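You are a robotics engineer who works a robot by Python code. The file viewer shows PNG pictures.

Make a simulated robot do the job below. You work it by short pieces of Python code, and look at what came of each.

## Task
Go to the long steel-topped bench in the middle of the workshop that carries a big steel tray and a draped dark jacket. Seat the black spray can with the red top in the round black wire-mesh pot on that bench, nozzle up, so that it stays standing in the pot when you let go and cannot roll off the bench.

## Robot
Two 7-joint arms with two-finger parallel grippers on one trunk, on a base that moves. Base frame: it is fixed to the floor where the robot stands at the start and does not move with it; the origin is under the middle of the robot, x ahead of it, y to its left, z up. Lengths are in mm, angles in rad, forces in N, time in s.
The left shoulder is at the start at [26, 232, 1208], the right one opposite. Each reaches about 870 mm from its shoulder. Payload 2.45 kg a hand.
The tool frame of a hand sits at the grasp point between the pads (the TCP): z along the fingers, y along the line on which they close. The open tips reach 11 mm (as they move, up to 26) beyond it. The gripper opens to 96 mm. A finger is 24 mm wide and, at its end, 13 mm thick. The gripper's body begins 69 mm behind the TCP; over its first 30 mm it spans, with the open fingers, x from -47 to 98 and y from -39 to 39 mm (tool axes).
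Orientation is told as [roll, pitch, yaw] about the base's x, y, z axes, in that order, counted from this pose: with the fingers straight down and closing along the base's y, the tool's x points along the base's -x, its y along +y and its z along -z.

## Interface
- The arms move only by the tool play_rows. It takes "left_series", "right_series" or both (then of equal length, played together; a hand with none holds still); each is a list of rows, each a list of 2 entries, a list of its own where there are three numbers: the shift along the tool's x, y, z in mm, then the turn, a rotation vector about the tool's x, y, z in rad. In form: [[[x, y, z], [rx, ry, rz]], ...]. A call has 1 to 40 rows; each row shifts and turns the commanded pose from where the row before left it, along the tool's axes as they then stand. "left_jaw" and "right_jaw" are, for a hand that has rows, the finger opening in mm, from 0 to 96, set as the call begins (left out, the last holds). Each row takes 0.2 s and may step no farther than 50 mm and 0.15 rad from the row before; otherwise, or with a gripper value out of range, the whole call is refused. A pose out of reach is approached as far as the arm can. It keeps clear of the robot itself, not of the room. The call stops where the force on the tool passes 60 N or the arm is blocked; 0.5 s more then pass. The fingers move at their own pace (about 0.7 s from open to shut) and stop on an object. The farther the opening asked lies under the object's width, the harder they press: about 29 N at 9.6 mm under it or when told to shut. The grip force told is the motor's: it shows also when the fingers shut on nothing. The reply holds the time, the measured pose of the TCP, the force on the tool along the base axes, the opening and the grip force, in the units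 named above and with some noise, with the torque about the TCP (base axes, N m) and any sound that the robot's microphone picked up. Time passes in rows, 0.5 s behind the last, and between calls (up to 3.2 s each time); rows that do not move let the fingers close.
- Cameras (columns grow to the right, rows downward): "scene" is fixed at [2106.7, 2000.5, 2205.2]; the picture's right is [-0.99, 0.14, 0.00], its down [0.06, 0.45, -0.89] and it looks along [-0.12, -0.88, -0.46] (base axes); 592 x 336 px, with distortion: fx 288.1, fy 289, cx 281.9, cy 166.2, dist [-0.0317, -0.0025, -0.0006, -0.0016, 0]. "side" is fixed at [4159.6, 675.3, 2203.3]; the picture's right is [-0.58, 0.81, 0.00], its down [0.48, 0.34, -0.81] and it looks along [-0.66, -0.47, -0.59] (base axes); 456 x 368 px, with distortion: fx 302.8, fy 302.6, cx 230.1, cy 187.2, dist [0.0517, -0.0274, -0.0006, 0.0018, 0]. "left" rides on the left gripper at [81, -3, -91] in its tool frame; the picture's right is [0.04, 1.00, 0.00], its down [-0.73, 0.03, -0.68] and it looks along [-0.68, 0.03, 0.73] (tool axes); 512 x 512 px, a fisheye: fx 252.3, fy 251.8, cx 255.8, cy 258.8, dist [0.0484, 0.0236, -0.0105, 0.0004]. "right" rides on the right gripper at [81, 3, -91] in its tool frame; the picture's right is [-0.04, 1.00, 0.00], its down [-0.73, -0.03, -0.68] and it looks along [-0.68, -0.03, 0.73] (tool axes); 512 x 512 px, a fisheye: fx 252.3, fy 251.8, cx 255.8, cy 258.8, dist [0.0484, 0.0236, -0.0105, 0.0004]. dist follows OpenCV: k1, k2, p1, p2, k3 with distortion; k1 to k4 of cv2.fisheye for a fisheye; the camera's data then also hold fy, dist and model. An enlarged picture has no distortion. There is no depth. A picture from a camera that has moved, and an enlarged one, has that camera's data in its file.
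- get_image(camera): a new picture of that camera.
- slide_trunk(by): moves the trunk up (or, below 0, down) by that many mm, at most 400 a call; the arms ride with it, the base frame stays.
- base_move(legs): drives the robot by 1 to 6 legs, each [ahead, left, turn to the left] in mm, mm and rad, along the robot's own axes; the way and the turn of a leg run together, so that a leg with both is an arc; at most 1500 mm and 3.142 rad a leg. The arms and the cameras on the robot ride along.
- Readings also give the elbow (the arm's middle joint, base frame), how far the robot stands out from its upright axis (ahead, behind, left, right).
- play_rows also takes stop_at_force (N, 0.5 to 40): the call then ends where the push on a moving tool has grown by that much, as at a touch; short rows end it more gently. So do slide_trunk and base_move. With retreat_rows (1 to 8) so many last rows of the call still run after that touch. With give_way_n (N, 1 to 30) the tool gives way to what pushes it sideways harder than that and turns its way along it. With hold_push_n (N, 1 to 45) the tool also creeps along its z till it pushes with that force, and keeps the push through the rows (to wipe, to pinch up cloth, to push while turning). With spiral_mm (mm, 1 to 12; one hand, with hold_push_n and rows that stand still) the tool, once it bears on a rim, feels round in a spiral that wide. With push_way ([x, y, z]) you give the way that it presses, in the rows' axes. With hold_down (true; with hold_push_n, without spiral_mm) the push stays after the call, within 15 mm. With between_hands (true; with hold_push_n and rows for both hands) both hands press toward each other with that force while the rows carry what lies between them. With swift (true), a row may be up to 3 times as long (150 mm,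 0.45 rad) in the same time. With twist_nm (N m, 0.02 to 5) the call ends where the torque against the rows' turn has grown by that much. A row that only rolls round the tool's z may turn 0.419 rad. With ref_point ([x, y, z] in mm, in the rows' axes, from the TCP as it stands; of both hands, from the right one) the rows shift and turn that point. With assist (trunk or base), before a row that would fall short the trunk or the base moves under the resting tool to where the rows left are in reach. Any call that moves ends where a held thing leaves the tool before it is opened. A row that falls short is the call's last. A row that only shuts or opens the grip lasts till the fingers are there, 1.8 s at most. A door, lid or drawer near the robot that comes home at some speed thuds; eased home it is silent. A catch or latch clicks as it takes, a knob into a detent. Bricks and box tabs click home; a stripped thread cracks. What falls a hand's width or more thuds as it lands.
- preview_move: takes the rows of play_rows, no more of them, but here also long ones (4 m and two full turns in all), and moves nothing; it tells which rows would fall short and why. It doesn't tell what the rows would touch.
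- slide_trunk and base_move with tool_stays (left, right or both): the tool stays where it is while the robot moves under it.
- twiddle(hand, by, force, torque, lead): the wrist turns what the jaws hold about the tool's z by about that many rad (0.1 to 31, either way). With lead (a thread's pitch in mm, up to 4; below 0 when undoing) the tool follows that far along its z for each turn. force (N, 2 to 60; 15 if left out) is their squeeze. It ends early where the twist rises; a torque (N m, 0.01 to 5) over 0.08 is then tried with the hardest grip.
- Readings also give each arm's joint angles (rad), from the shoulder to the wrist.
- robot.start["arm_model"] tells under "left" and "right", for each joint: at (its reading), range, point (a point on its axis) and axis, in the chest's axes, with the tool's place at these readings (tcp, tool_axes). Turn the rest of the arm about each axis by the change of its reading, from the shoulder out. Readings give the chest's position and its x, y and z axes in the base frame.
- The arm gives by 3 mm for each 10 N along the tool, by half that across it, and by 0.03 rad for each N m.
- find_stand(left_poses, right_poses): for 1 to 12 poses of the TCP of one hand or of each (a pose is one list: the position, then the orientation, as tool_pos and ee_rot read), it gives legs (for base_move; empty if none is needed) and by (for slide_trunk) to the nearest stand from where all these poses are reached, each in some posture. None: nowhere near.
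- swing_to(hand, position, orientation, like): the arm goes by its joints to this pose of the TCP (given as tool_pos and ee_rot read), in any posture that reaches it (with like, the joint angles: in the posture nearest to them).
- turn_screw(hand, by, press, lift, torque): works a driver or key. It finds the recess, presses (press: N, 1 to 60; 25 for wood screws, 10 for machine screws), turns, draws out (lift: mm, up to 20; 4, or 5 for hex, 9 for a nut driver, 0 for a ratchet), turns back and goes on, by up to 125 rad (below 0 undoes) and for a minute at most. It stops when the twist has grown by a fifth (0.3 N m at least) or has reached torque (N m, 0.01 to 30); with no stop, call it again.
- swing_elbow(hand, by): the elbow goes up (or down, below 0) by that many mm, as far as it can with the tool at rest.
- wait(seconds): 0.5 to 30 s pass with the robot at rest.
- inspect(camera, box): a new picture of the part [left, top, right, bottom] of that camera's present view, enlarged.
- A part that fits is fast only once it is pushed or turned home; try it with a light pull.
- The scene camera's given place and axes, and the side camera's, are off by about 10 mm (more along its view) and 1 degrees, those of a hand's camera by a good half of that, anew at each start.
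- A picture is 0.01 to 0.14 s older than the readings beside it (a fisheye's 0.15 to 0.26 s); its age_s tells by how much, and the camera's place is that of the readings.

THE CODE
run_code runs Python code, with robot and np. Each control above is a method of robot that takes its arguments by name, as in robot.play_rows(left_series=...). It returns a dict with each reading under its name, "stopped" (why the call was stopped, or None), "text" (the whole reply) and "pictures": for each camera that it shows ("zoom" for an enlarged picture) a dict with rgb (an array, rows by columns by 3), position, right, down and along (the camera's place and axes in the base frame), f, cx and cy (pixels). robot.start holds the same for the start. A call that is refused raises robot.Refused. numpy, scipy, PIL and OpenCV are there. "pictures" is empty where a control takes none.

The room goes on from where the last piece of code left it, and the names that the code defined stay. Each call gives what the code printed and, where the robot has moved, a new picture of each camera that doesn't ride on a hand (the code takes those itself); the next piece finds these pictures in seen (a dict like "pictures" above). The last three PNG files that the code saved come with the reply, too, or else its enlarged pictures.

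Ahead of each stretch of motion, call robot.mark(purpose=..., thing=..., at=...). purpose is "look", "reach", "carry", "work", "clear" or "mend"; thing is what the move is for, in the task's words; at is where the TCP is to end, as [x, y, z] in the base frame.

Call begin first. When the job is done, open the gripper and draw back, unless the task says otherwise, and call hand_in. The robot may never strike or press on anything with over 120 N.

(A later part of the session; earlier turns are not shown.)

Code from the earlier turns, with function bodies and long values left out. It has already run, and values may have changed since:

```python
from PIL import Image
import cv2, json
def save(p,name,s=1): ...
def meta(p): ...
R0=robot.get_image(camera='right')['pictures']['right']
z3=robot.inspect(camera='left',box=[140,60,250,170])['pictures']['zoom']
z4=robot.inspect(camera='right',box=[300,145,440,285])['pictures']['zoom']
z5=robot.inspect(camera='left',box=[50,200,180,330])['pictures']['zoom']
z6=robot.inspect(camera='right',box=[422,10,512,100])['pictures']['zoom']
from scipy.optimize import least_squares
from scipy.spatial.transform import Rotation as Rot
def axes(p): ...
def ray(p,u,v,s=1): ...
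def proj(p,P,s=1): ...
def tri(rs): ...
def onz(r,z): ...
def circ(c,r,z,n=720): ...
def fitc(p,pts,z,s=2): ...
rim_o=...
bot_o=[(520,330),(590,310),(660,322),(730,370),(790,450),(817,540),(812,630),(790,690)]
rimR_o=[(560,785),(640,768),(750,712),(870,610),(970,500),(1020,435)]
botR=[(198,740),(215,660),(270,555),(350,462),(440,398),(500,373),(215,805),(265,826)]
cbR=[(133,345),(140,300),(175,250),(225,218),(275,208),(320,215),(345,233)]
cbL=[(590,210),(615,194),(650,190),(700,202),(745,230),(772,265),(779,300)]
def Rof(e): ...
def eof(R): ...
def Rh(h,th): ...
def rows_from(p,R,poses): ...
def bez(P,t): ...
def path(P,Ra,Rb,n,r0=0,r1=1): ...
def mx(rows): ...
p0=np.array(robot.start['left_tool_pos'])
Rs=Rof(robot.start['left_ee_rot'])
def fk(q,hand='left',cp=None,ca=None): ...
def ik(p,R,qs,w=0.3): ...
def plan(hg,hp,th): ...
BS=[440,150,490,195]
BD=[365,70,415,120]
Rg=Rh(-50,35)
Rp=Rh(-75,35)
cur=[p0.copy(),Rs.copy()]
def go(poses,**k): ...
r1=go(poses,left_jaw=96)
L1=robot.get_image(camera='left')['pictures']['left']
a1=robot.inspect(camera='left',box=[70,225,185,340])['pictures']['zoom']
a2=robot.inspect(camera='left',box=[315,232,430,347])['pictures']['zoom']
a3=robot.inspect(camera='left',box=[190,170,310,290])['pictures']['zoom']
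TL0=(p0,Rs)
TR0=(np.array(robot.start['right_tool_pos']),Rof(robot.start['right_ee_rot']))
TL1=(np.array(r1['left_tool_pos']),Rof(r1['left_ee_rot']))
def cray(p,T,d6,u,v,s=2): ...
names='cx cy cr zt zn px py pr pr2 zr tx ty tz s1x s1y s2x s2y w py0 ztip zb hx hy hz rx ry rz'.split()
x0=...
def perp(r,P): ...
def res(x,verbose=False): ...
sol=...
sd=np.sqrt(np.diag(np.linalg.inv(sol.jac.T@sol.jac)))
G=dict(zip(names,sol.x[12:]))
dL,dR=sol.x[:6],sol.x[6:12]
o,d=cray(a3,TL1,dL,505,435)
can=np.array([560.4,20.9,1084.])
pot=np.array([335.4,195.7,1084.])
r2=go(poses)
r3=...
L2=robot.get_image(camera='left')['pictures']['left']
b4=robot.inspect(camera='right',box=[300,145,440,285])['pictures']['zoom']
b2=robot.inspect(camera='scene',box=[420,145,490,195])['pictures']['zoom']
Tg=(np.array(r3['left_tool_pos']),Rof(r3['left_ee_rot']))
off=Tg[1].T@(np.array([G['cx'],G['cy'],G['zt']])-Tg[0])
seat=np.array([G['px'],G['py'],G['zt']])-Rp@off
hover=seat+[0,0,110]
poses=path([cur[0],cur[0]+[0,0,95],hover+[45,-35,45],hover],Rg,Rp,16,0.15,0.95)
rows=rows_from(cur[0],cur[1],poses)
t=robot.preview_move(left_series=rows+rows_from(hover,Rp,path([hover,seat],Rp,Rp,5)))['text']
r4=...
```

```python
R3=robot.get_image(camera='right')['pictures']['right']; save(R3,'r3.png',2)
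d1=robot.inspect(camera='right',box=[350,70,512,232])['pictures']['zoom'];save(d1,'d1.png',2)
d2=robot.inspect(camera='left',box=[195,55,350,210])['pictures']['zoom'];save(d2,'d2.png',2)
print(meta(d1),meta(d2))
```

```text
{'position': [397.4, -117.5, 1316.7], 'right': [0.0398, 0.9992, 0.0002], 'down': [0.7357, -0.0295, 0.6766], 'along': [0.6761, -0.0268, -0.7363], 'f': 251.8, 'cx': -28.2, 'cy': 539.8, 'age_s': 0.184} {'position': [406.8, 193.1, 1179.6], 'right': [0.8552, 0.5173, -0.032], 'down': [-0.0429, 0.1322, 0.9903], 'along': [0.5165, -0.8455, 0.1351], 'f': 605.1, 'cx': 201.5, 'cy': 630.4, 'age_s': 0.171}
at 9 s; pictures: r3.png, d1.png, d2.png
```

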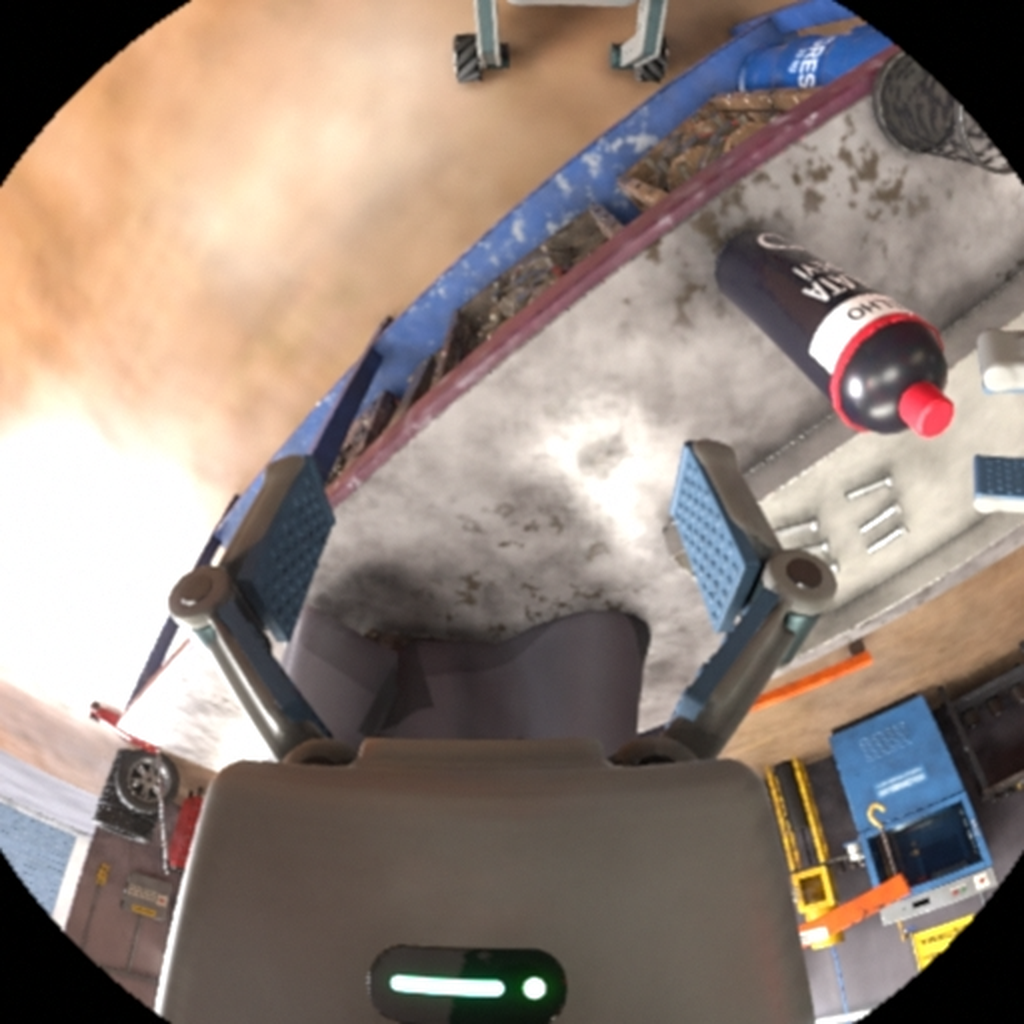

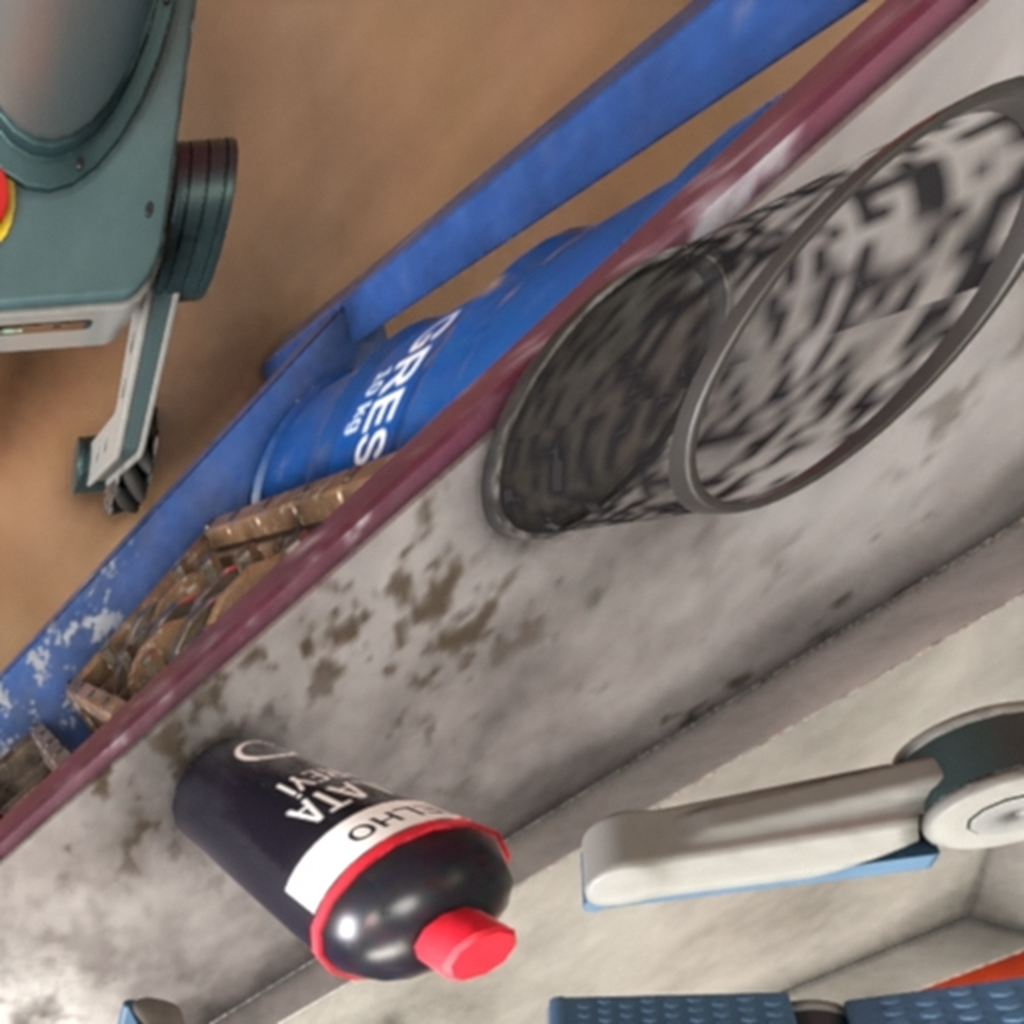

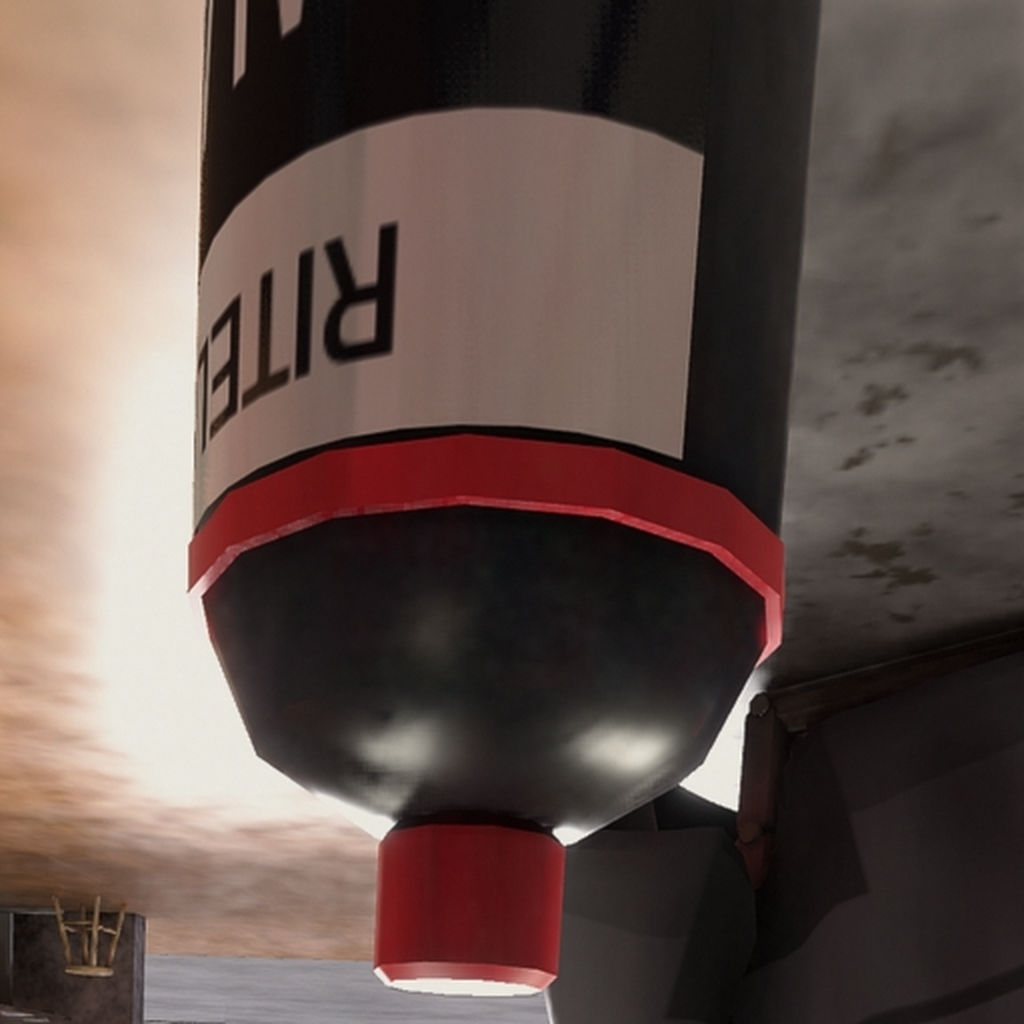

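```python
TL3=(np.array(r4['left_tool_pos']),Rof(r4['left_ee_rot']));TR3=(np.array(r4['right_tool_pos']),Rof(r4['right_ee_rot']))
print('nozzle',tri([cray(d1,TR3,dR,483,953),cray(d2,TL3,dL,466,986)]), onz(cray(d1,TR3,dR,483,953),G['zn']))
def silfit(obs,r=G['cr']):
    def f(c):
        out=[]
        for p,T,d,u,v in obs:
            o,dd=cray(p,T,d,u,v);n=np.array([-dd[1],dd[0]]);n/=np.linalg.norm(n);out.append(abs((c-o[:2])@n)-r)
        return out
    s=least_squares(f,[478,90]);return s.x.round(1),s.fun.round(1)
print(silfit([(d2,TL3,dL,208,20),(d2,TL3,dL,194,510),(d2,TL3,dL,820,20),(d2,TL3,dL,783,510)]))
print(silfit([(d1,TR3,dR,190,840),(d1,TR3,dR,300,940),(d1,TR3,dR,300,756),(d1,TR3,dR,440,808)]))
P=np.array([onz(cray(d1,TR3,dR,u,v),G['zt'])[:2] for u,v in[(174,810),(178,785),(195,758),(220,742),(245,738)]])
print(least_squares(lambda c:np.hypot(*(P-c).T)-G['cr'],[480,90]).x)
for p,T,d in((L1,TL1,dL),(L2,Tg,dL)): print(meta(p)['position'])
print('in first grip',[ (lambda c:(c, Tg[1].T@(np.r_[c,Tg[0][2]]-Tg[0])))(least_squares(lambda c:[abs((c-o[:2])@(np.array([-dd[1],dd[0]])/np.hypot(*dd[:2])))-G['cr'] for o,dd in[cray(L2,Tg,dL,u,v) for u,v in pts]],[560,21]).x) for pts in([(411,30),(642,30)],[(378,280),(641,280)],[(362,660),(616,670)])])
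```

```text
nozzle (array([ 490.3,   72. , 1158.6]), [0.6, 0.6]) [ 489.22625129   70.3751522  1159.30785106]
(array([489.3,  73.8]), array([-0.2,  0.2, -0. ,  0. ]))
(array([490. ,  72.5]), array([-0.6,  0.6, -0. ,  0. ]))
[490.56959503  73.74072946]
[435.6, 167.7, 1127.8]
[479.0, 110.3, 1072.1]
in first grip [(array([559.68712788,  20.70212711]), array([-0.37728295,  0.47719984,  0.53727262])), (array([560.37529748,  17.94797991]), array([-1.84403183, -0.76046298,  2.62910022])), (array([557.89769212,  19.18262537]), array([-0.38699704, -1.87026886,  0.55346579]))]
at 9 s; pictures: none, as the robot has not moved
```

```python
can2=np.array([489.8,73.4,1075.]);Rg2=Rh(-60,35)
poses=path([cur[0],np.r_[can2[:2]-4*Rg2[:2,2],1190],np.r_[can2[:2],1150],can2],cur[1],Rg2,10)
print([p.round().tolist() for p,_ in poses])
seat=np.array([G['px'],G['py'],1075]);hover=seat+[0,0,110]
t=robot.preview_move(left_series=rows_from(cur[0],cur[1],poses+path([can2,can2+[0,0,95],hover+[45,-35,35],hover],Rg2,Rp,12)+path([hover,seat],Rp,Rp,5)+path([seat,seat-110*Rp[:,2]],Rp,Rp,4)))['text'];print(t)
if 'every row' in t:
    robot.mark(purpose='mend',thing='black spray can with the red top, slipped from the grip',at=can2.tolist())
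    r5=go(poses,left_jaw=96)
    if r5['stopped'] is None and np.linalg.norm(np.array(r5['left_tool_pos'])-can2)<4:
        r6=go([(can2,Rg2)]*3,left_jaw=0)
    L4=robot.get_image(camera='left')['pictures']['left']; save(L4,'l4.png',2)
    e1=robot.inspect(camera='right',box=[350,100,500,250])['pictures']['zoom'];save(e1,'e1.png',2)
    BG=[180,230,320,400]
    g0=robot.inspect(camera='left',box=BG)['pictures']['zoom']
    eS=robot.inspect(camera='scene',box=BS)['pictures']['zoom'];save(eS,'eS.png',2)
```

```text
[[473.0, 86.0, 1192.0], [480.0, 82.0, 1185.0], [484.0, 78.0, 1173.0], [487.0, 76.0, 1157.0], [489.0, 75.0, 1139.0], [489.0, 74.0, 1122.0], [490.0, 74.0, 1106.0], [490.0, 73.0, 1091.0], [490.0, 73.0, 1081.0], [490.0, 73.0, 1075.0]]
every row is in reach
t: 12.5
left_tool_pos: [491.2, 75.4, 1074.2]
left_ee_rot: [-0.002, -0.963, -1.042]
left_ft_force: [0.2, 0.8, -0.4]
left_ft_torque: [0.0, -0.01, -0.02]
left_gripper_width: 95.9
left_gripper_force: 0.1
left_joint angles: [-0.958, 2.33, 0.813, 2.124, 1.388, -0.164, 0.415]
left_elbow: [249.8, 465.3, 1329.5]
right_tool_pos: [476.9, -119.7, 1224.2]
right_ee_rot: [0.0, 0.002, -0.001]
right_ft_force: [-0.1, -0.1, 0.3]
right_ft_torque: [0.01, 0.01, 0.03]
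right_gripper_width: 96.2
right_gripper_force: 0.1
right_joint angles: [1.868, 0.497, -1.278, 1.562, -1.321, 1.984, -1.99]
right_elbow: [328.6, -370.6, 1301.2]
left joints allow a turn about the tool's z of: [6.283, -2.618]
trunk travel left (down, up): [-375.0, 192.0]
robot x, y, heading: [-2.1, 1.1, -0.004]
stands out: [551.0, 308.0, 545.0, 446.0]
chest position: [10.5, 0.1, 1207.1]
chest axes: [[0.9995, 0.0, -0.0325], [0.0, 1.0, -0.0005], [0.0325, 0.0005, 0.9995]]
aim [ 489.8   73.4 1075. ] [ 0.    -0.96  -1.047]
t: 13.6
left_tool_pos: [489.4, 76.4, 1075.4]
left_ee_rot: [0.013, -0.96, -1.056]
left_ft_force: [-0.9, 0.1, 2.2]
left_mean force: [-0.34, -0.05, 1.13]
left_ft_torque: [0.06, -0.12, 0.04]
left_gripper_width: 62.9
left_gripper_force: 27.7
left_joint angles: [-0.96, 2.328, 0.82, 2.128, 1.368, -0.175, 0.428]
left_elbow: [248.2, 467.9, 1329.5]
right_tool_pos: [476.5, -119.6, 1224.3]
right_ee_rot: [0.0, 0.002, -0.001]
right_ft_force: [-0.2, 0.3, 0.1]
right_mean force: [0.03, 0.19, -0.2]
right_ft_torque: [-0.01, -0.05, -0.01]
right_gripper_width: 96.2
right_gripper_force: 0.1
right_joint angles: [1.866, 0.497, -1.278, 1.56, -1.321, 1.984, -1.99]
right_elbow: [328.6, -370.6, 1301.2]
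left joints allow a turn about the tool's z of: [6.283, -2.618]
trunk travel left (down, up): [-375.0, 192.0]
robot x, y, heading: [-2.1, 1.1, -0.004]
stands out: [541.0, 308.0, 545.0, 446.0]
chest position: [10.0, 0.2, 1207.1]
chest axes: [[0.9995, 0.0, -0.032], [0.0, 1.0, -0.0005], [0.032, 0.0005, 0.9995]]
aim [ 489.8   73.4 1075. ] [-0.    -0.96  -1.047]
at 14 s; pictures: scene, side, l4.png, e1.png, eS.png
```

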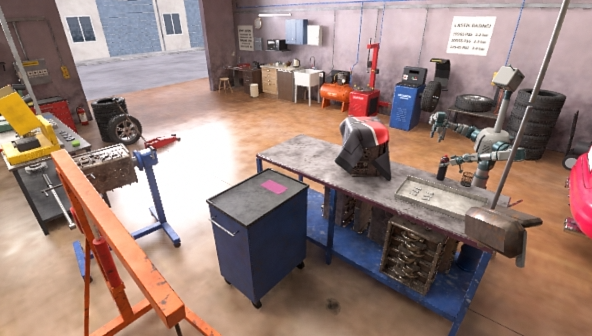

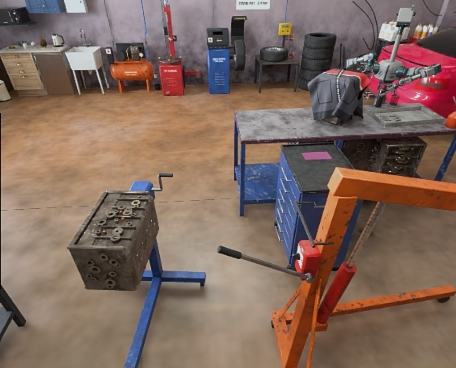

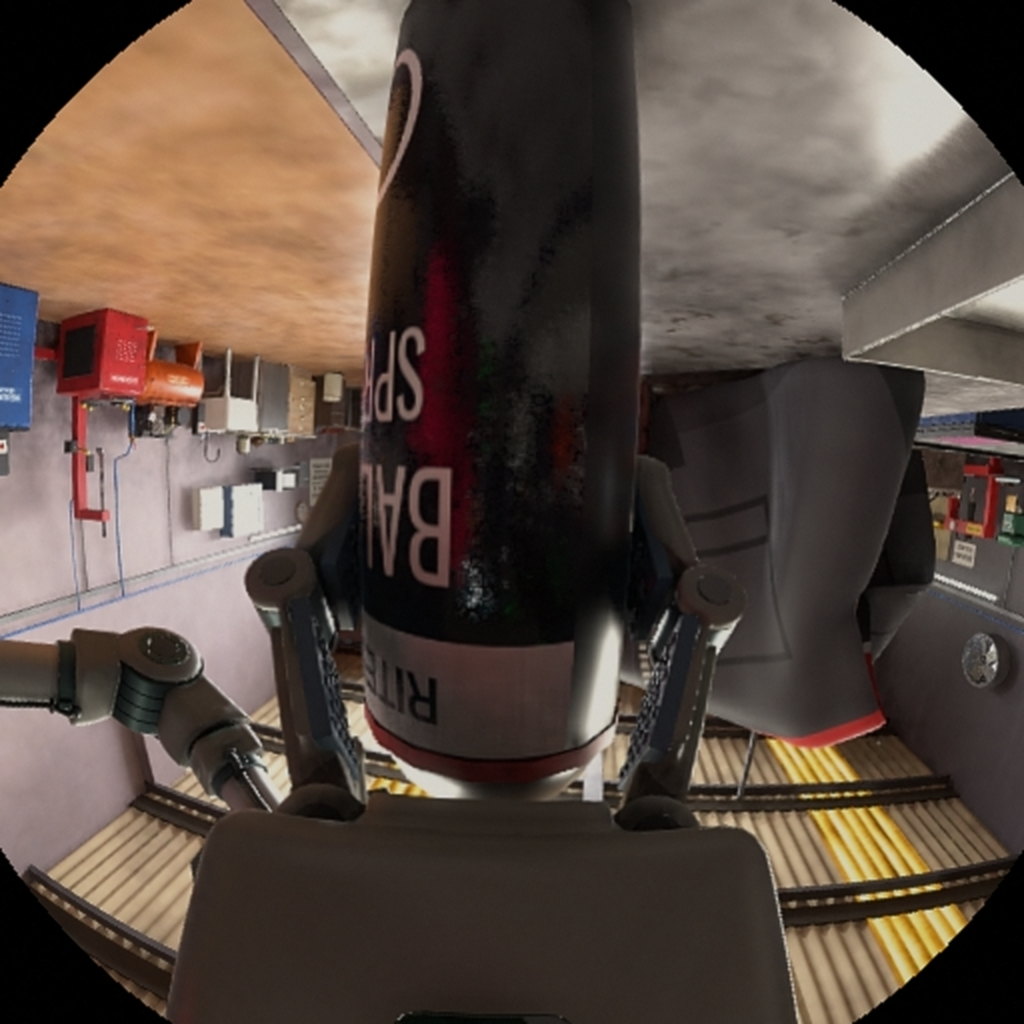

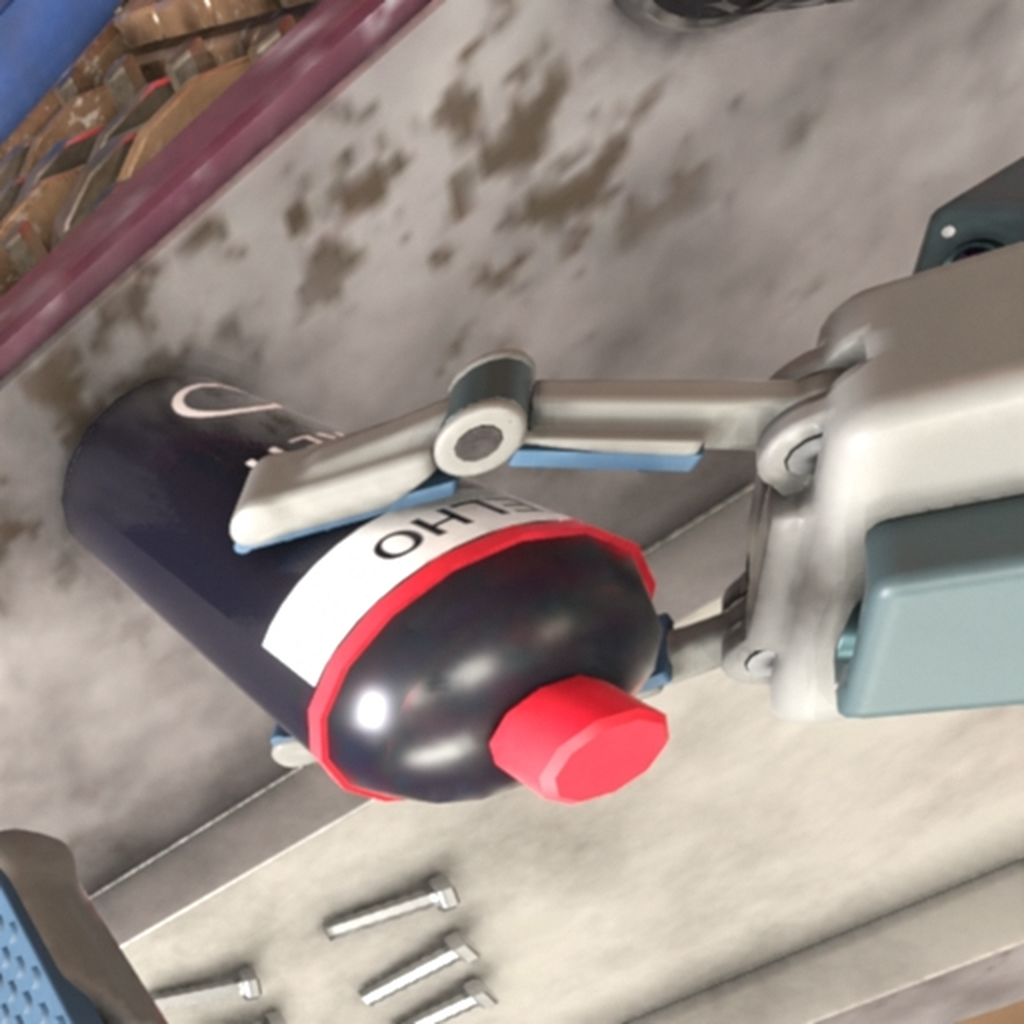

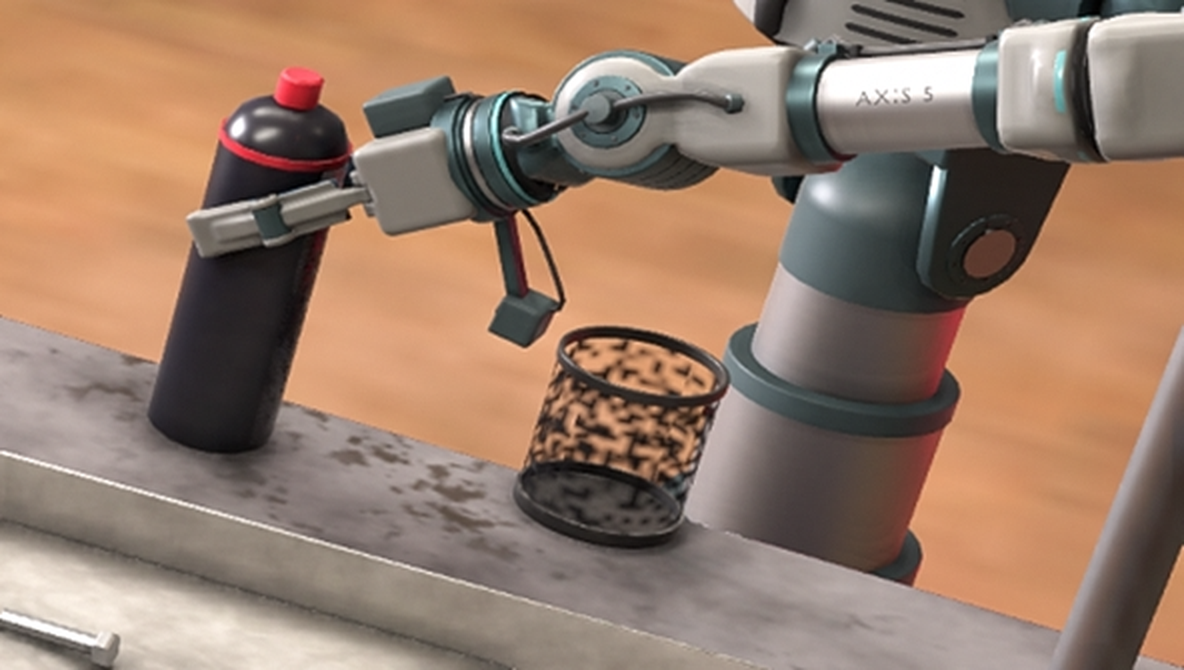

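```python
Tg2=(np.array(r6['left_tool_pos']),Rof(r6['left_ee_rot']))
robot.mark(purpose='mend',thing='black spray can with the red top, test the new grip',at=(can2+[0,0,15]).tolist())
r7=go(path([can2,can2+[0,0,15]],Rg2,Rg2,3)+[(can2+[0,0,15],Rg2)]*4)
g1=robot.inspect(camera='left',box=BG)['pictures']['zoom']
def shift(a,b):
    A=cv2.cvtColor(np.asarray(a['rgb']).astype(np.uint8),cv2.COLOR_RGB2GRAY).astype(np.float32);B=cv2.cvtColor(np.asarray(b['rgb']).astype(np.uint8),cv2.COLOR_RGB2GRAY).astype(np.float32)
    H,W=A.shape;y0,y1,x0_,x1=int(H*.05),int(H*.85),int(W*.08),int(W*.42)
    m=cv2.matchTemplate(B,A[y0:y1,x0_:x1],cv2.TM_CCOEFF_NORMED);_,v,_,l=cv2.minMaxLoc(m);return l[0]-x0_,l[1]-y0,round(v,2),'mm/px',round(88/a['f'],3)
print(shift(g0,g1))
Image.fromarray(np.hstack([g0['rgb'],g1['rgb']]).astype(np.uint8)).save('g01.png')
fS=robot.inspect(camera='scene',box=BS)['pictures']['zoom'];save(fS,'fS.png',2)
```

```text
t: 15.1
left_tool_pos: [490.5, 76.7, 1089.3]
left_ee_rot: [0.0, -0.957, -1.047]
left_ft_force: [-0.3, 0.6, -3.9]
left_mean force: [-0.06, -0.03, -4.25]
left_ft_torque: [0.01, 0.03, -0.03]
left_gripper_width: 62.9
left_gripper_force: 28.2
left_joint angles: [-0.887, 2.346, 0.784, 2.126, 1.564, -0.159, 0.281]
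left_elbow: [243.5, 461.9, 1342.7]
right_tool_pos: [477.0, -119.5, 1224.2]
right_ee_rot: [0.0, 0.002, -0.001]
right_ft_force: [-0.8, -1.0, 0.0]
right_mean force: [0.19, 0.16, 0.6]
right_ft_torque: [-0.02, -0.02, 0.0]
right_gripper_width: 96.2
right_gripper_force: 0.1
right_joint angles: [1.869, 0.497, -1.276, 1.56, -1.319, 1.986, -1.988]
right_elbow: [328.6, -373.0, 1299.0]
left joints allow a turn about the tool's z of: [6.283, -3.84]
trunk travel left (down, up): [-375.0, 192.0]
robot x, y, heading: [-2.1, 1.1, -0.004]
stands out: [542.0, 308.0, 542.0, 446.0]
chest position: [11.0, 1.6, 1204.0]
chest axes: [[0.9994, 0.0, -0.0334], [0.0, 1.0, -0.0007], [0.0334, 0.0007, 0.9994]]
aim [ 489.8   73.4 1090. ] [-0.    -0.96  -1.047]
(0, -1, 0.94, 'mm/px', 0.129)
at 15 s; pictures: scene, side, g01.png, fS.png
```

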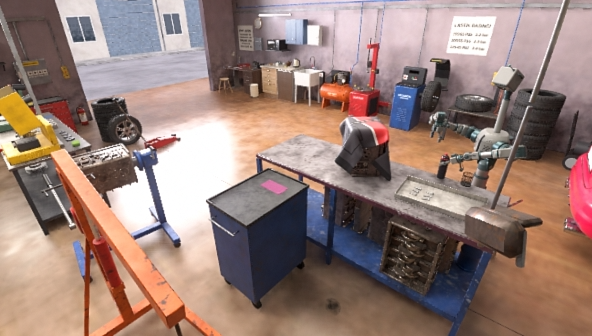

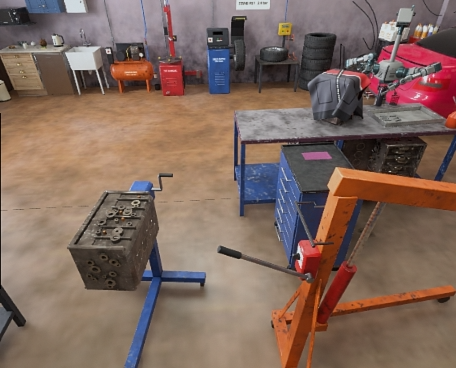

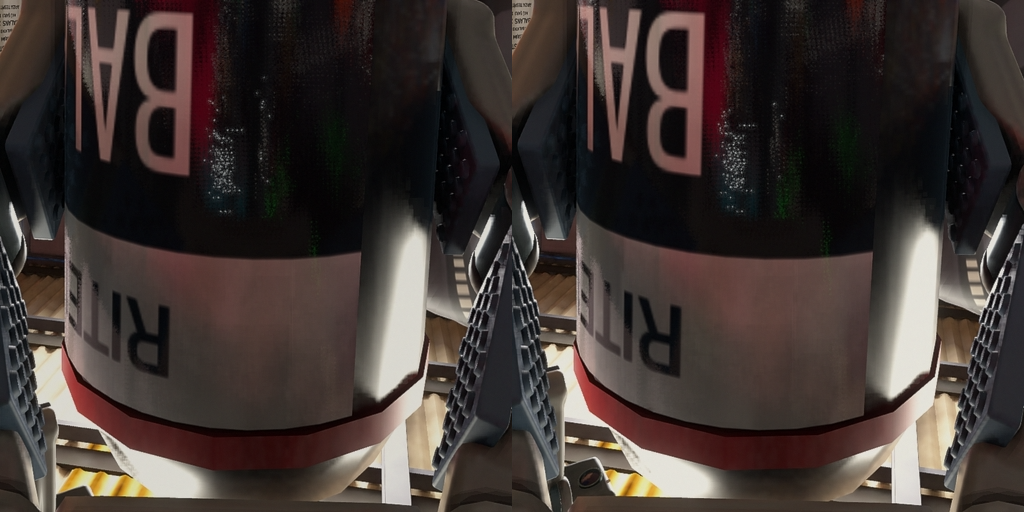

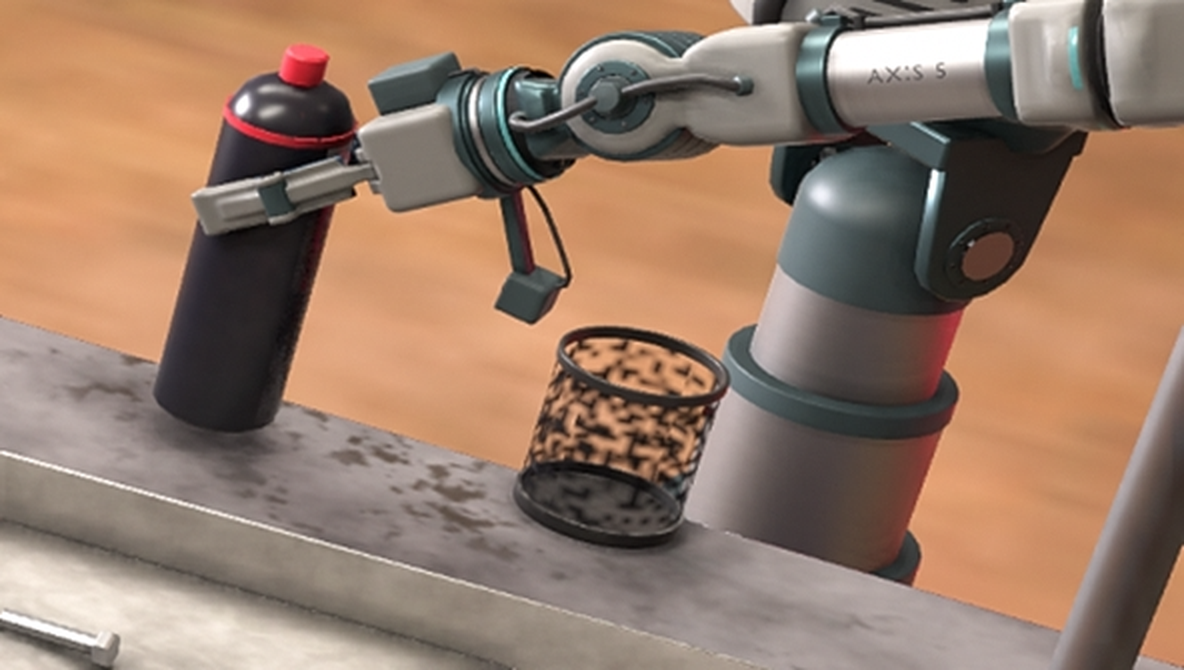

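```python
off=Tg2[1].T@(np.array([489.8,73.4,G['zt']])-Tg2[0]); print('offset at pot',(Rp@off).round(1))
cur[0]=cur[0]+[0.7,2.8,-0.5]
seat=np.array([G['px'],G['py'],G['zt']])-Rp@off
hover=seat+[0,0,108]
poses=path([cur[0],cur[0]+[-5,4,85],hover+[55,-45,22],hover],Rg2,Rp,18,0.1,0.95)
for p,R in poses:
    b=p+R@off; print(b.round(),round(np.hypot(*(b[:2]-pot[:2]))),end=' | ')
rows=rows_from(cur[0],cur[1],poses);print(mx(rows))
t=robot.preview_move(left_series=rows+rows_from(hover,Rp,path([hover,seat],Rp,Rp,5)))['text'];print(t)
if 'every row' in t:
    robot.mark(purpose='carry',thing='black spray can with the red top, to the wire-mesh pot',at=seat.round(1).tolist())
    r8=go(poses)
    g2=robot.inspect(camera='left',box=BG)['pictures']['zoom'];print(shift(g0,g2))
    cS=robot.inspect(camera='scene',box=BS)['pictures']['zoom'];save(cS,'cS.png',2)
    cD=robot.inspect(camera='side',box=BD)['pictures']['zoom'];save(cD,'cD.png',2)
    L5=robot.get_image(camera='left')['pictures']['left']; save(L5,'l5.png',2)
```

```text
offset at pot [  -1.4   -3.3 -142.3]
[490.  73. 952.] 197 | [488.  74. 960.] 196 | [486.  76. 970.] 193 | [482.  79. 982.] 187 | [475.  84. 995.] 179 | [ 467.   91. 1007.] 168 | [ 456.  100. 1018.] 154 | [ 443.  109. 1027.] 138 | [ 430.  120. 1035.] 121 | [ 416.  131. 1041.] 103 | [ 402.  142. 1045.] 85 | [ 388.  153. 1047.] 68 | [ 375.  163. 1048.] 51 | [ 364.  173. 1047.] 36 | [ 354.  181. 1046.] 23 | [ 345.  188. 1044.] 13 | [ 339.  193. 1042.] 5 | [ 335.  196. 1041.] 0 | (np.float64(18.703573209597014), np.float64(0.023448504837977585))
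every row is in reach
t: 19.2
left_tool_pos: [335.8, 197.4, 1184.4]
left_ee_rot: [0.0, -0.963, -1.303]
left_ft_force: [0.1, -0.8, -3.7]
left_ft_torque: [0.01, 0.01, -0.02]
left_gripper_width: 62.9
left_gripper_force: 27.9
left_joint angles: [-0.759, 1.614, 1.14, 2.374, 2.292, -0.922, -0.539]
left_elbow: [65.6, 573.5, 1226.6]
right_tool_pos: [476.3, -119.3, 1223.8]
right_ee_rot: [-0.002, 0.002, -0.001]
right_ft_force: [-0.1, 0.6, -0.2]
right_ft_torque: [0.03, -0.01, -0.01]
right_gripper_width: 96.2
right_gripper_force: 0.1
right_joint angles: [1.869, 0.497, -1.276, 1.557, -1.319, 1.986, -1.993]
right_elbow: [328.6, -373.0, 1299.0]
left joints allow a turn about the tool's z of: [2.443, -3.491]
trunk travel left (down, up): [-375.0, 192.0]
robot x, y, heading: [-2.1, 1.1, -0.004]
stands out: [527.0, 309.0, 646.0, 445.0]
chest position: [10.6, 2.4, 1206.2]
chest axes: [[0.9995, -0.0001, -0.0324], [0.0, 1.0, -0.0018], [0.0324, 0.0018, 0.9995]]
aim [ 336.9  198.9 1183.4] [ 0.    -0.96  -1.309]
(0, 0, 0.74, 'mm/px', 0.129)
at 19 s; pictures: scene, side, cS.png, cD.png, l5.png
```

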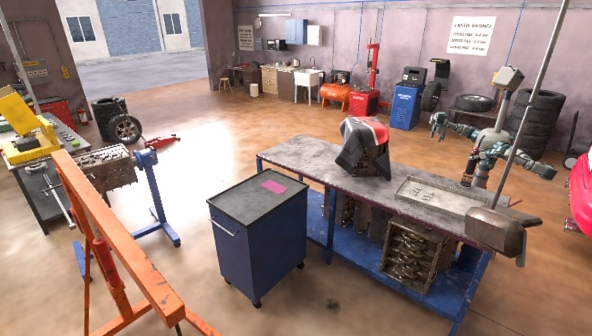

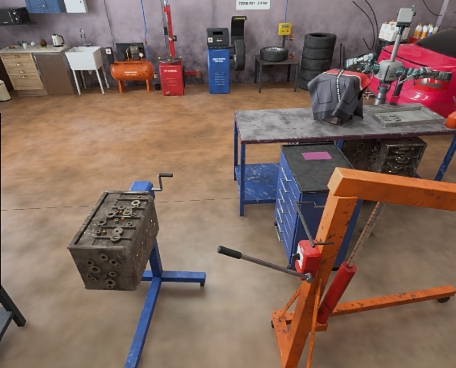

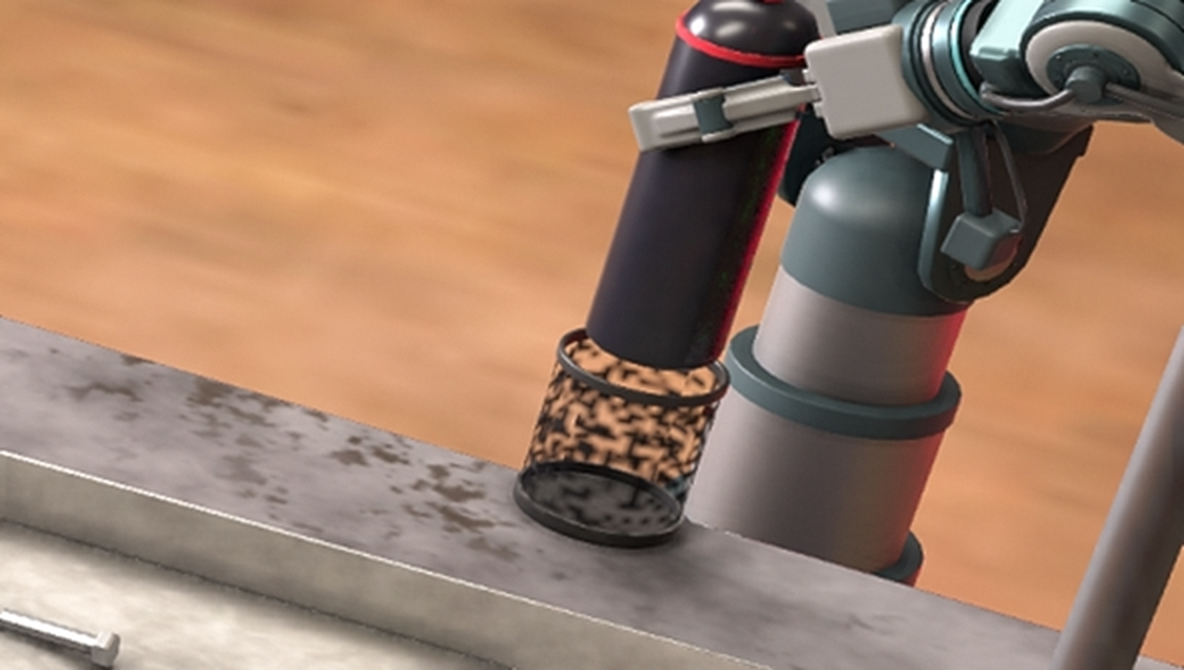

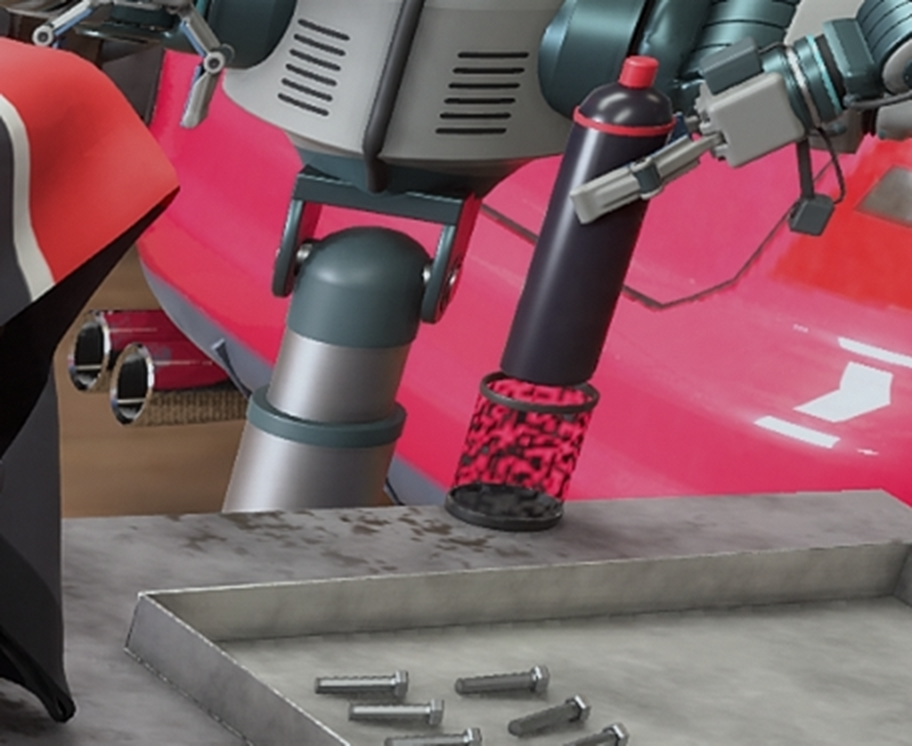

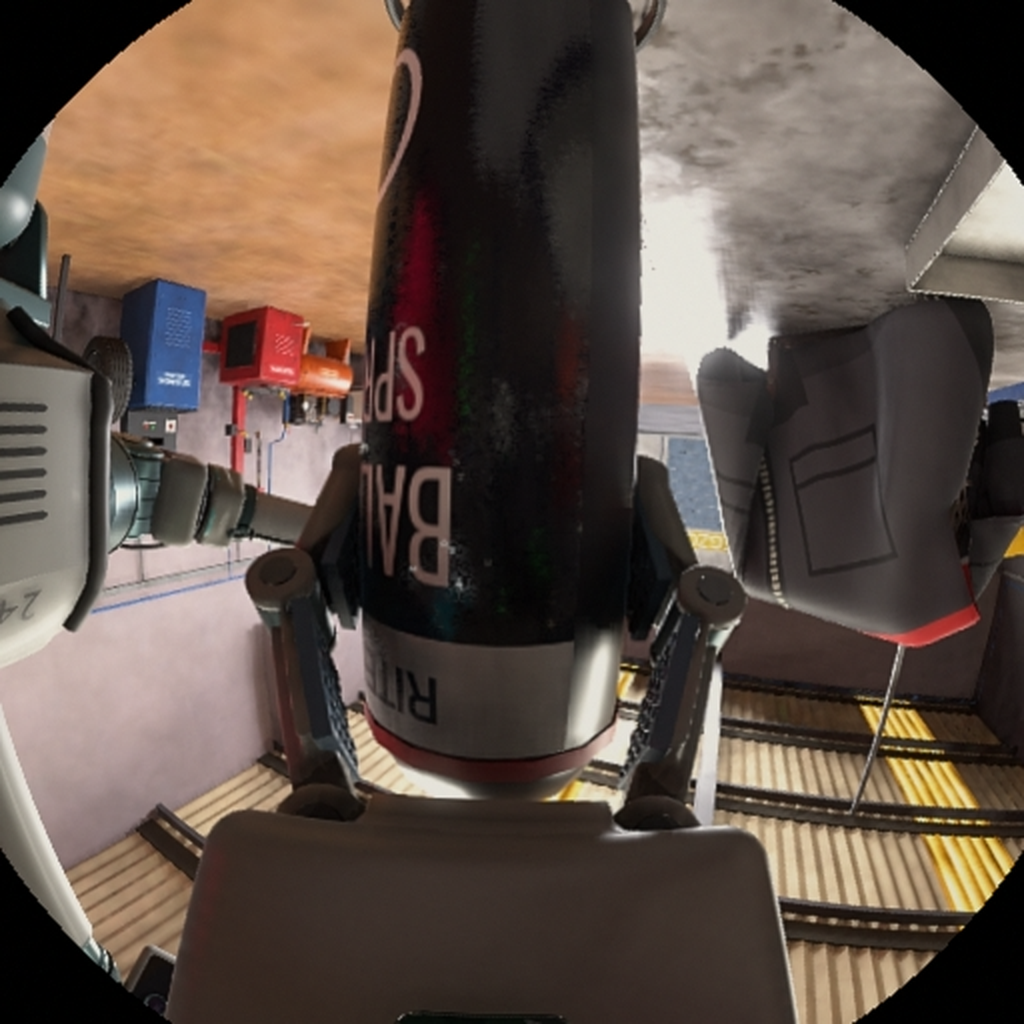

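```python
h1=robot.inspect(camera='scene',box=[455,162,482,188])['pictures']['zoom'];print(meta(h1))
h2=robot.inspect(camera='side',box=[384,85,406,107])['pictures']['zoom'];print(meta(h2))
h3=robot.inspect(camera='left',box=[180,0,345,60])['pictures']['zoom'];print(meta(h3))
save(h1,'h1.png',3);save(h2,'h2.png',3);save(h3,'h3.png',2)
```

```text
{'position': [2106.7, 2000.5, 2205.2], 'right': [-0.9904, 0.1381, 0.0], 'down': [0.0633, 0.4539, -0.8888], 'along': [-0.1228, -0.8803, -0.4583], 'f': 3638.1, 'cx': -2103.1, 'cy': 53.2, 'age_s': 0.082}
{'position': [4159.6, 675.3, 2203.3], 'right': [-0.5802, 0.8145, 0.0], 'down': [0.4779, 0.3404, -0.8098], 'along': [-0.6595, -0.4698, -0.5867], 'f': 4884.9, 'cx': -2382.9, 'cy': 1631.9, 'age_s': 0.112}
{'position': [302.1, 311.4, 1168.7], 'right': [0.957, 0.2879, -0.0329], 'down': [-0.0087, 0.1422, 0.9898], 'along': [0.2897, -0.947, 0.1386], 'f': 525.0, 'cx': 233.2, 'cy': 912.1, 'age_s': 0.182}
at 19 s; pictures: h1.png, h2.png, h3.png
```

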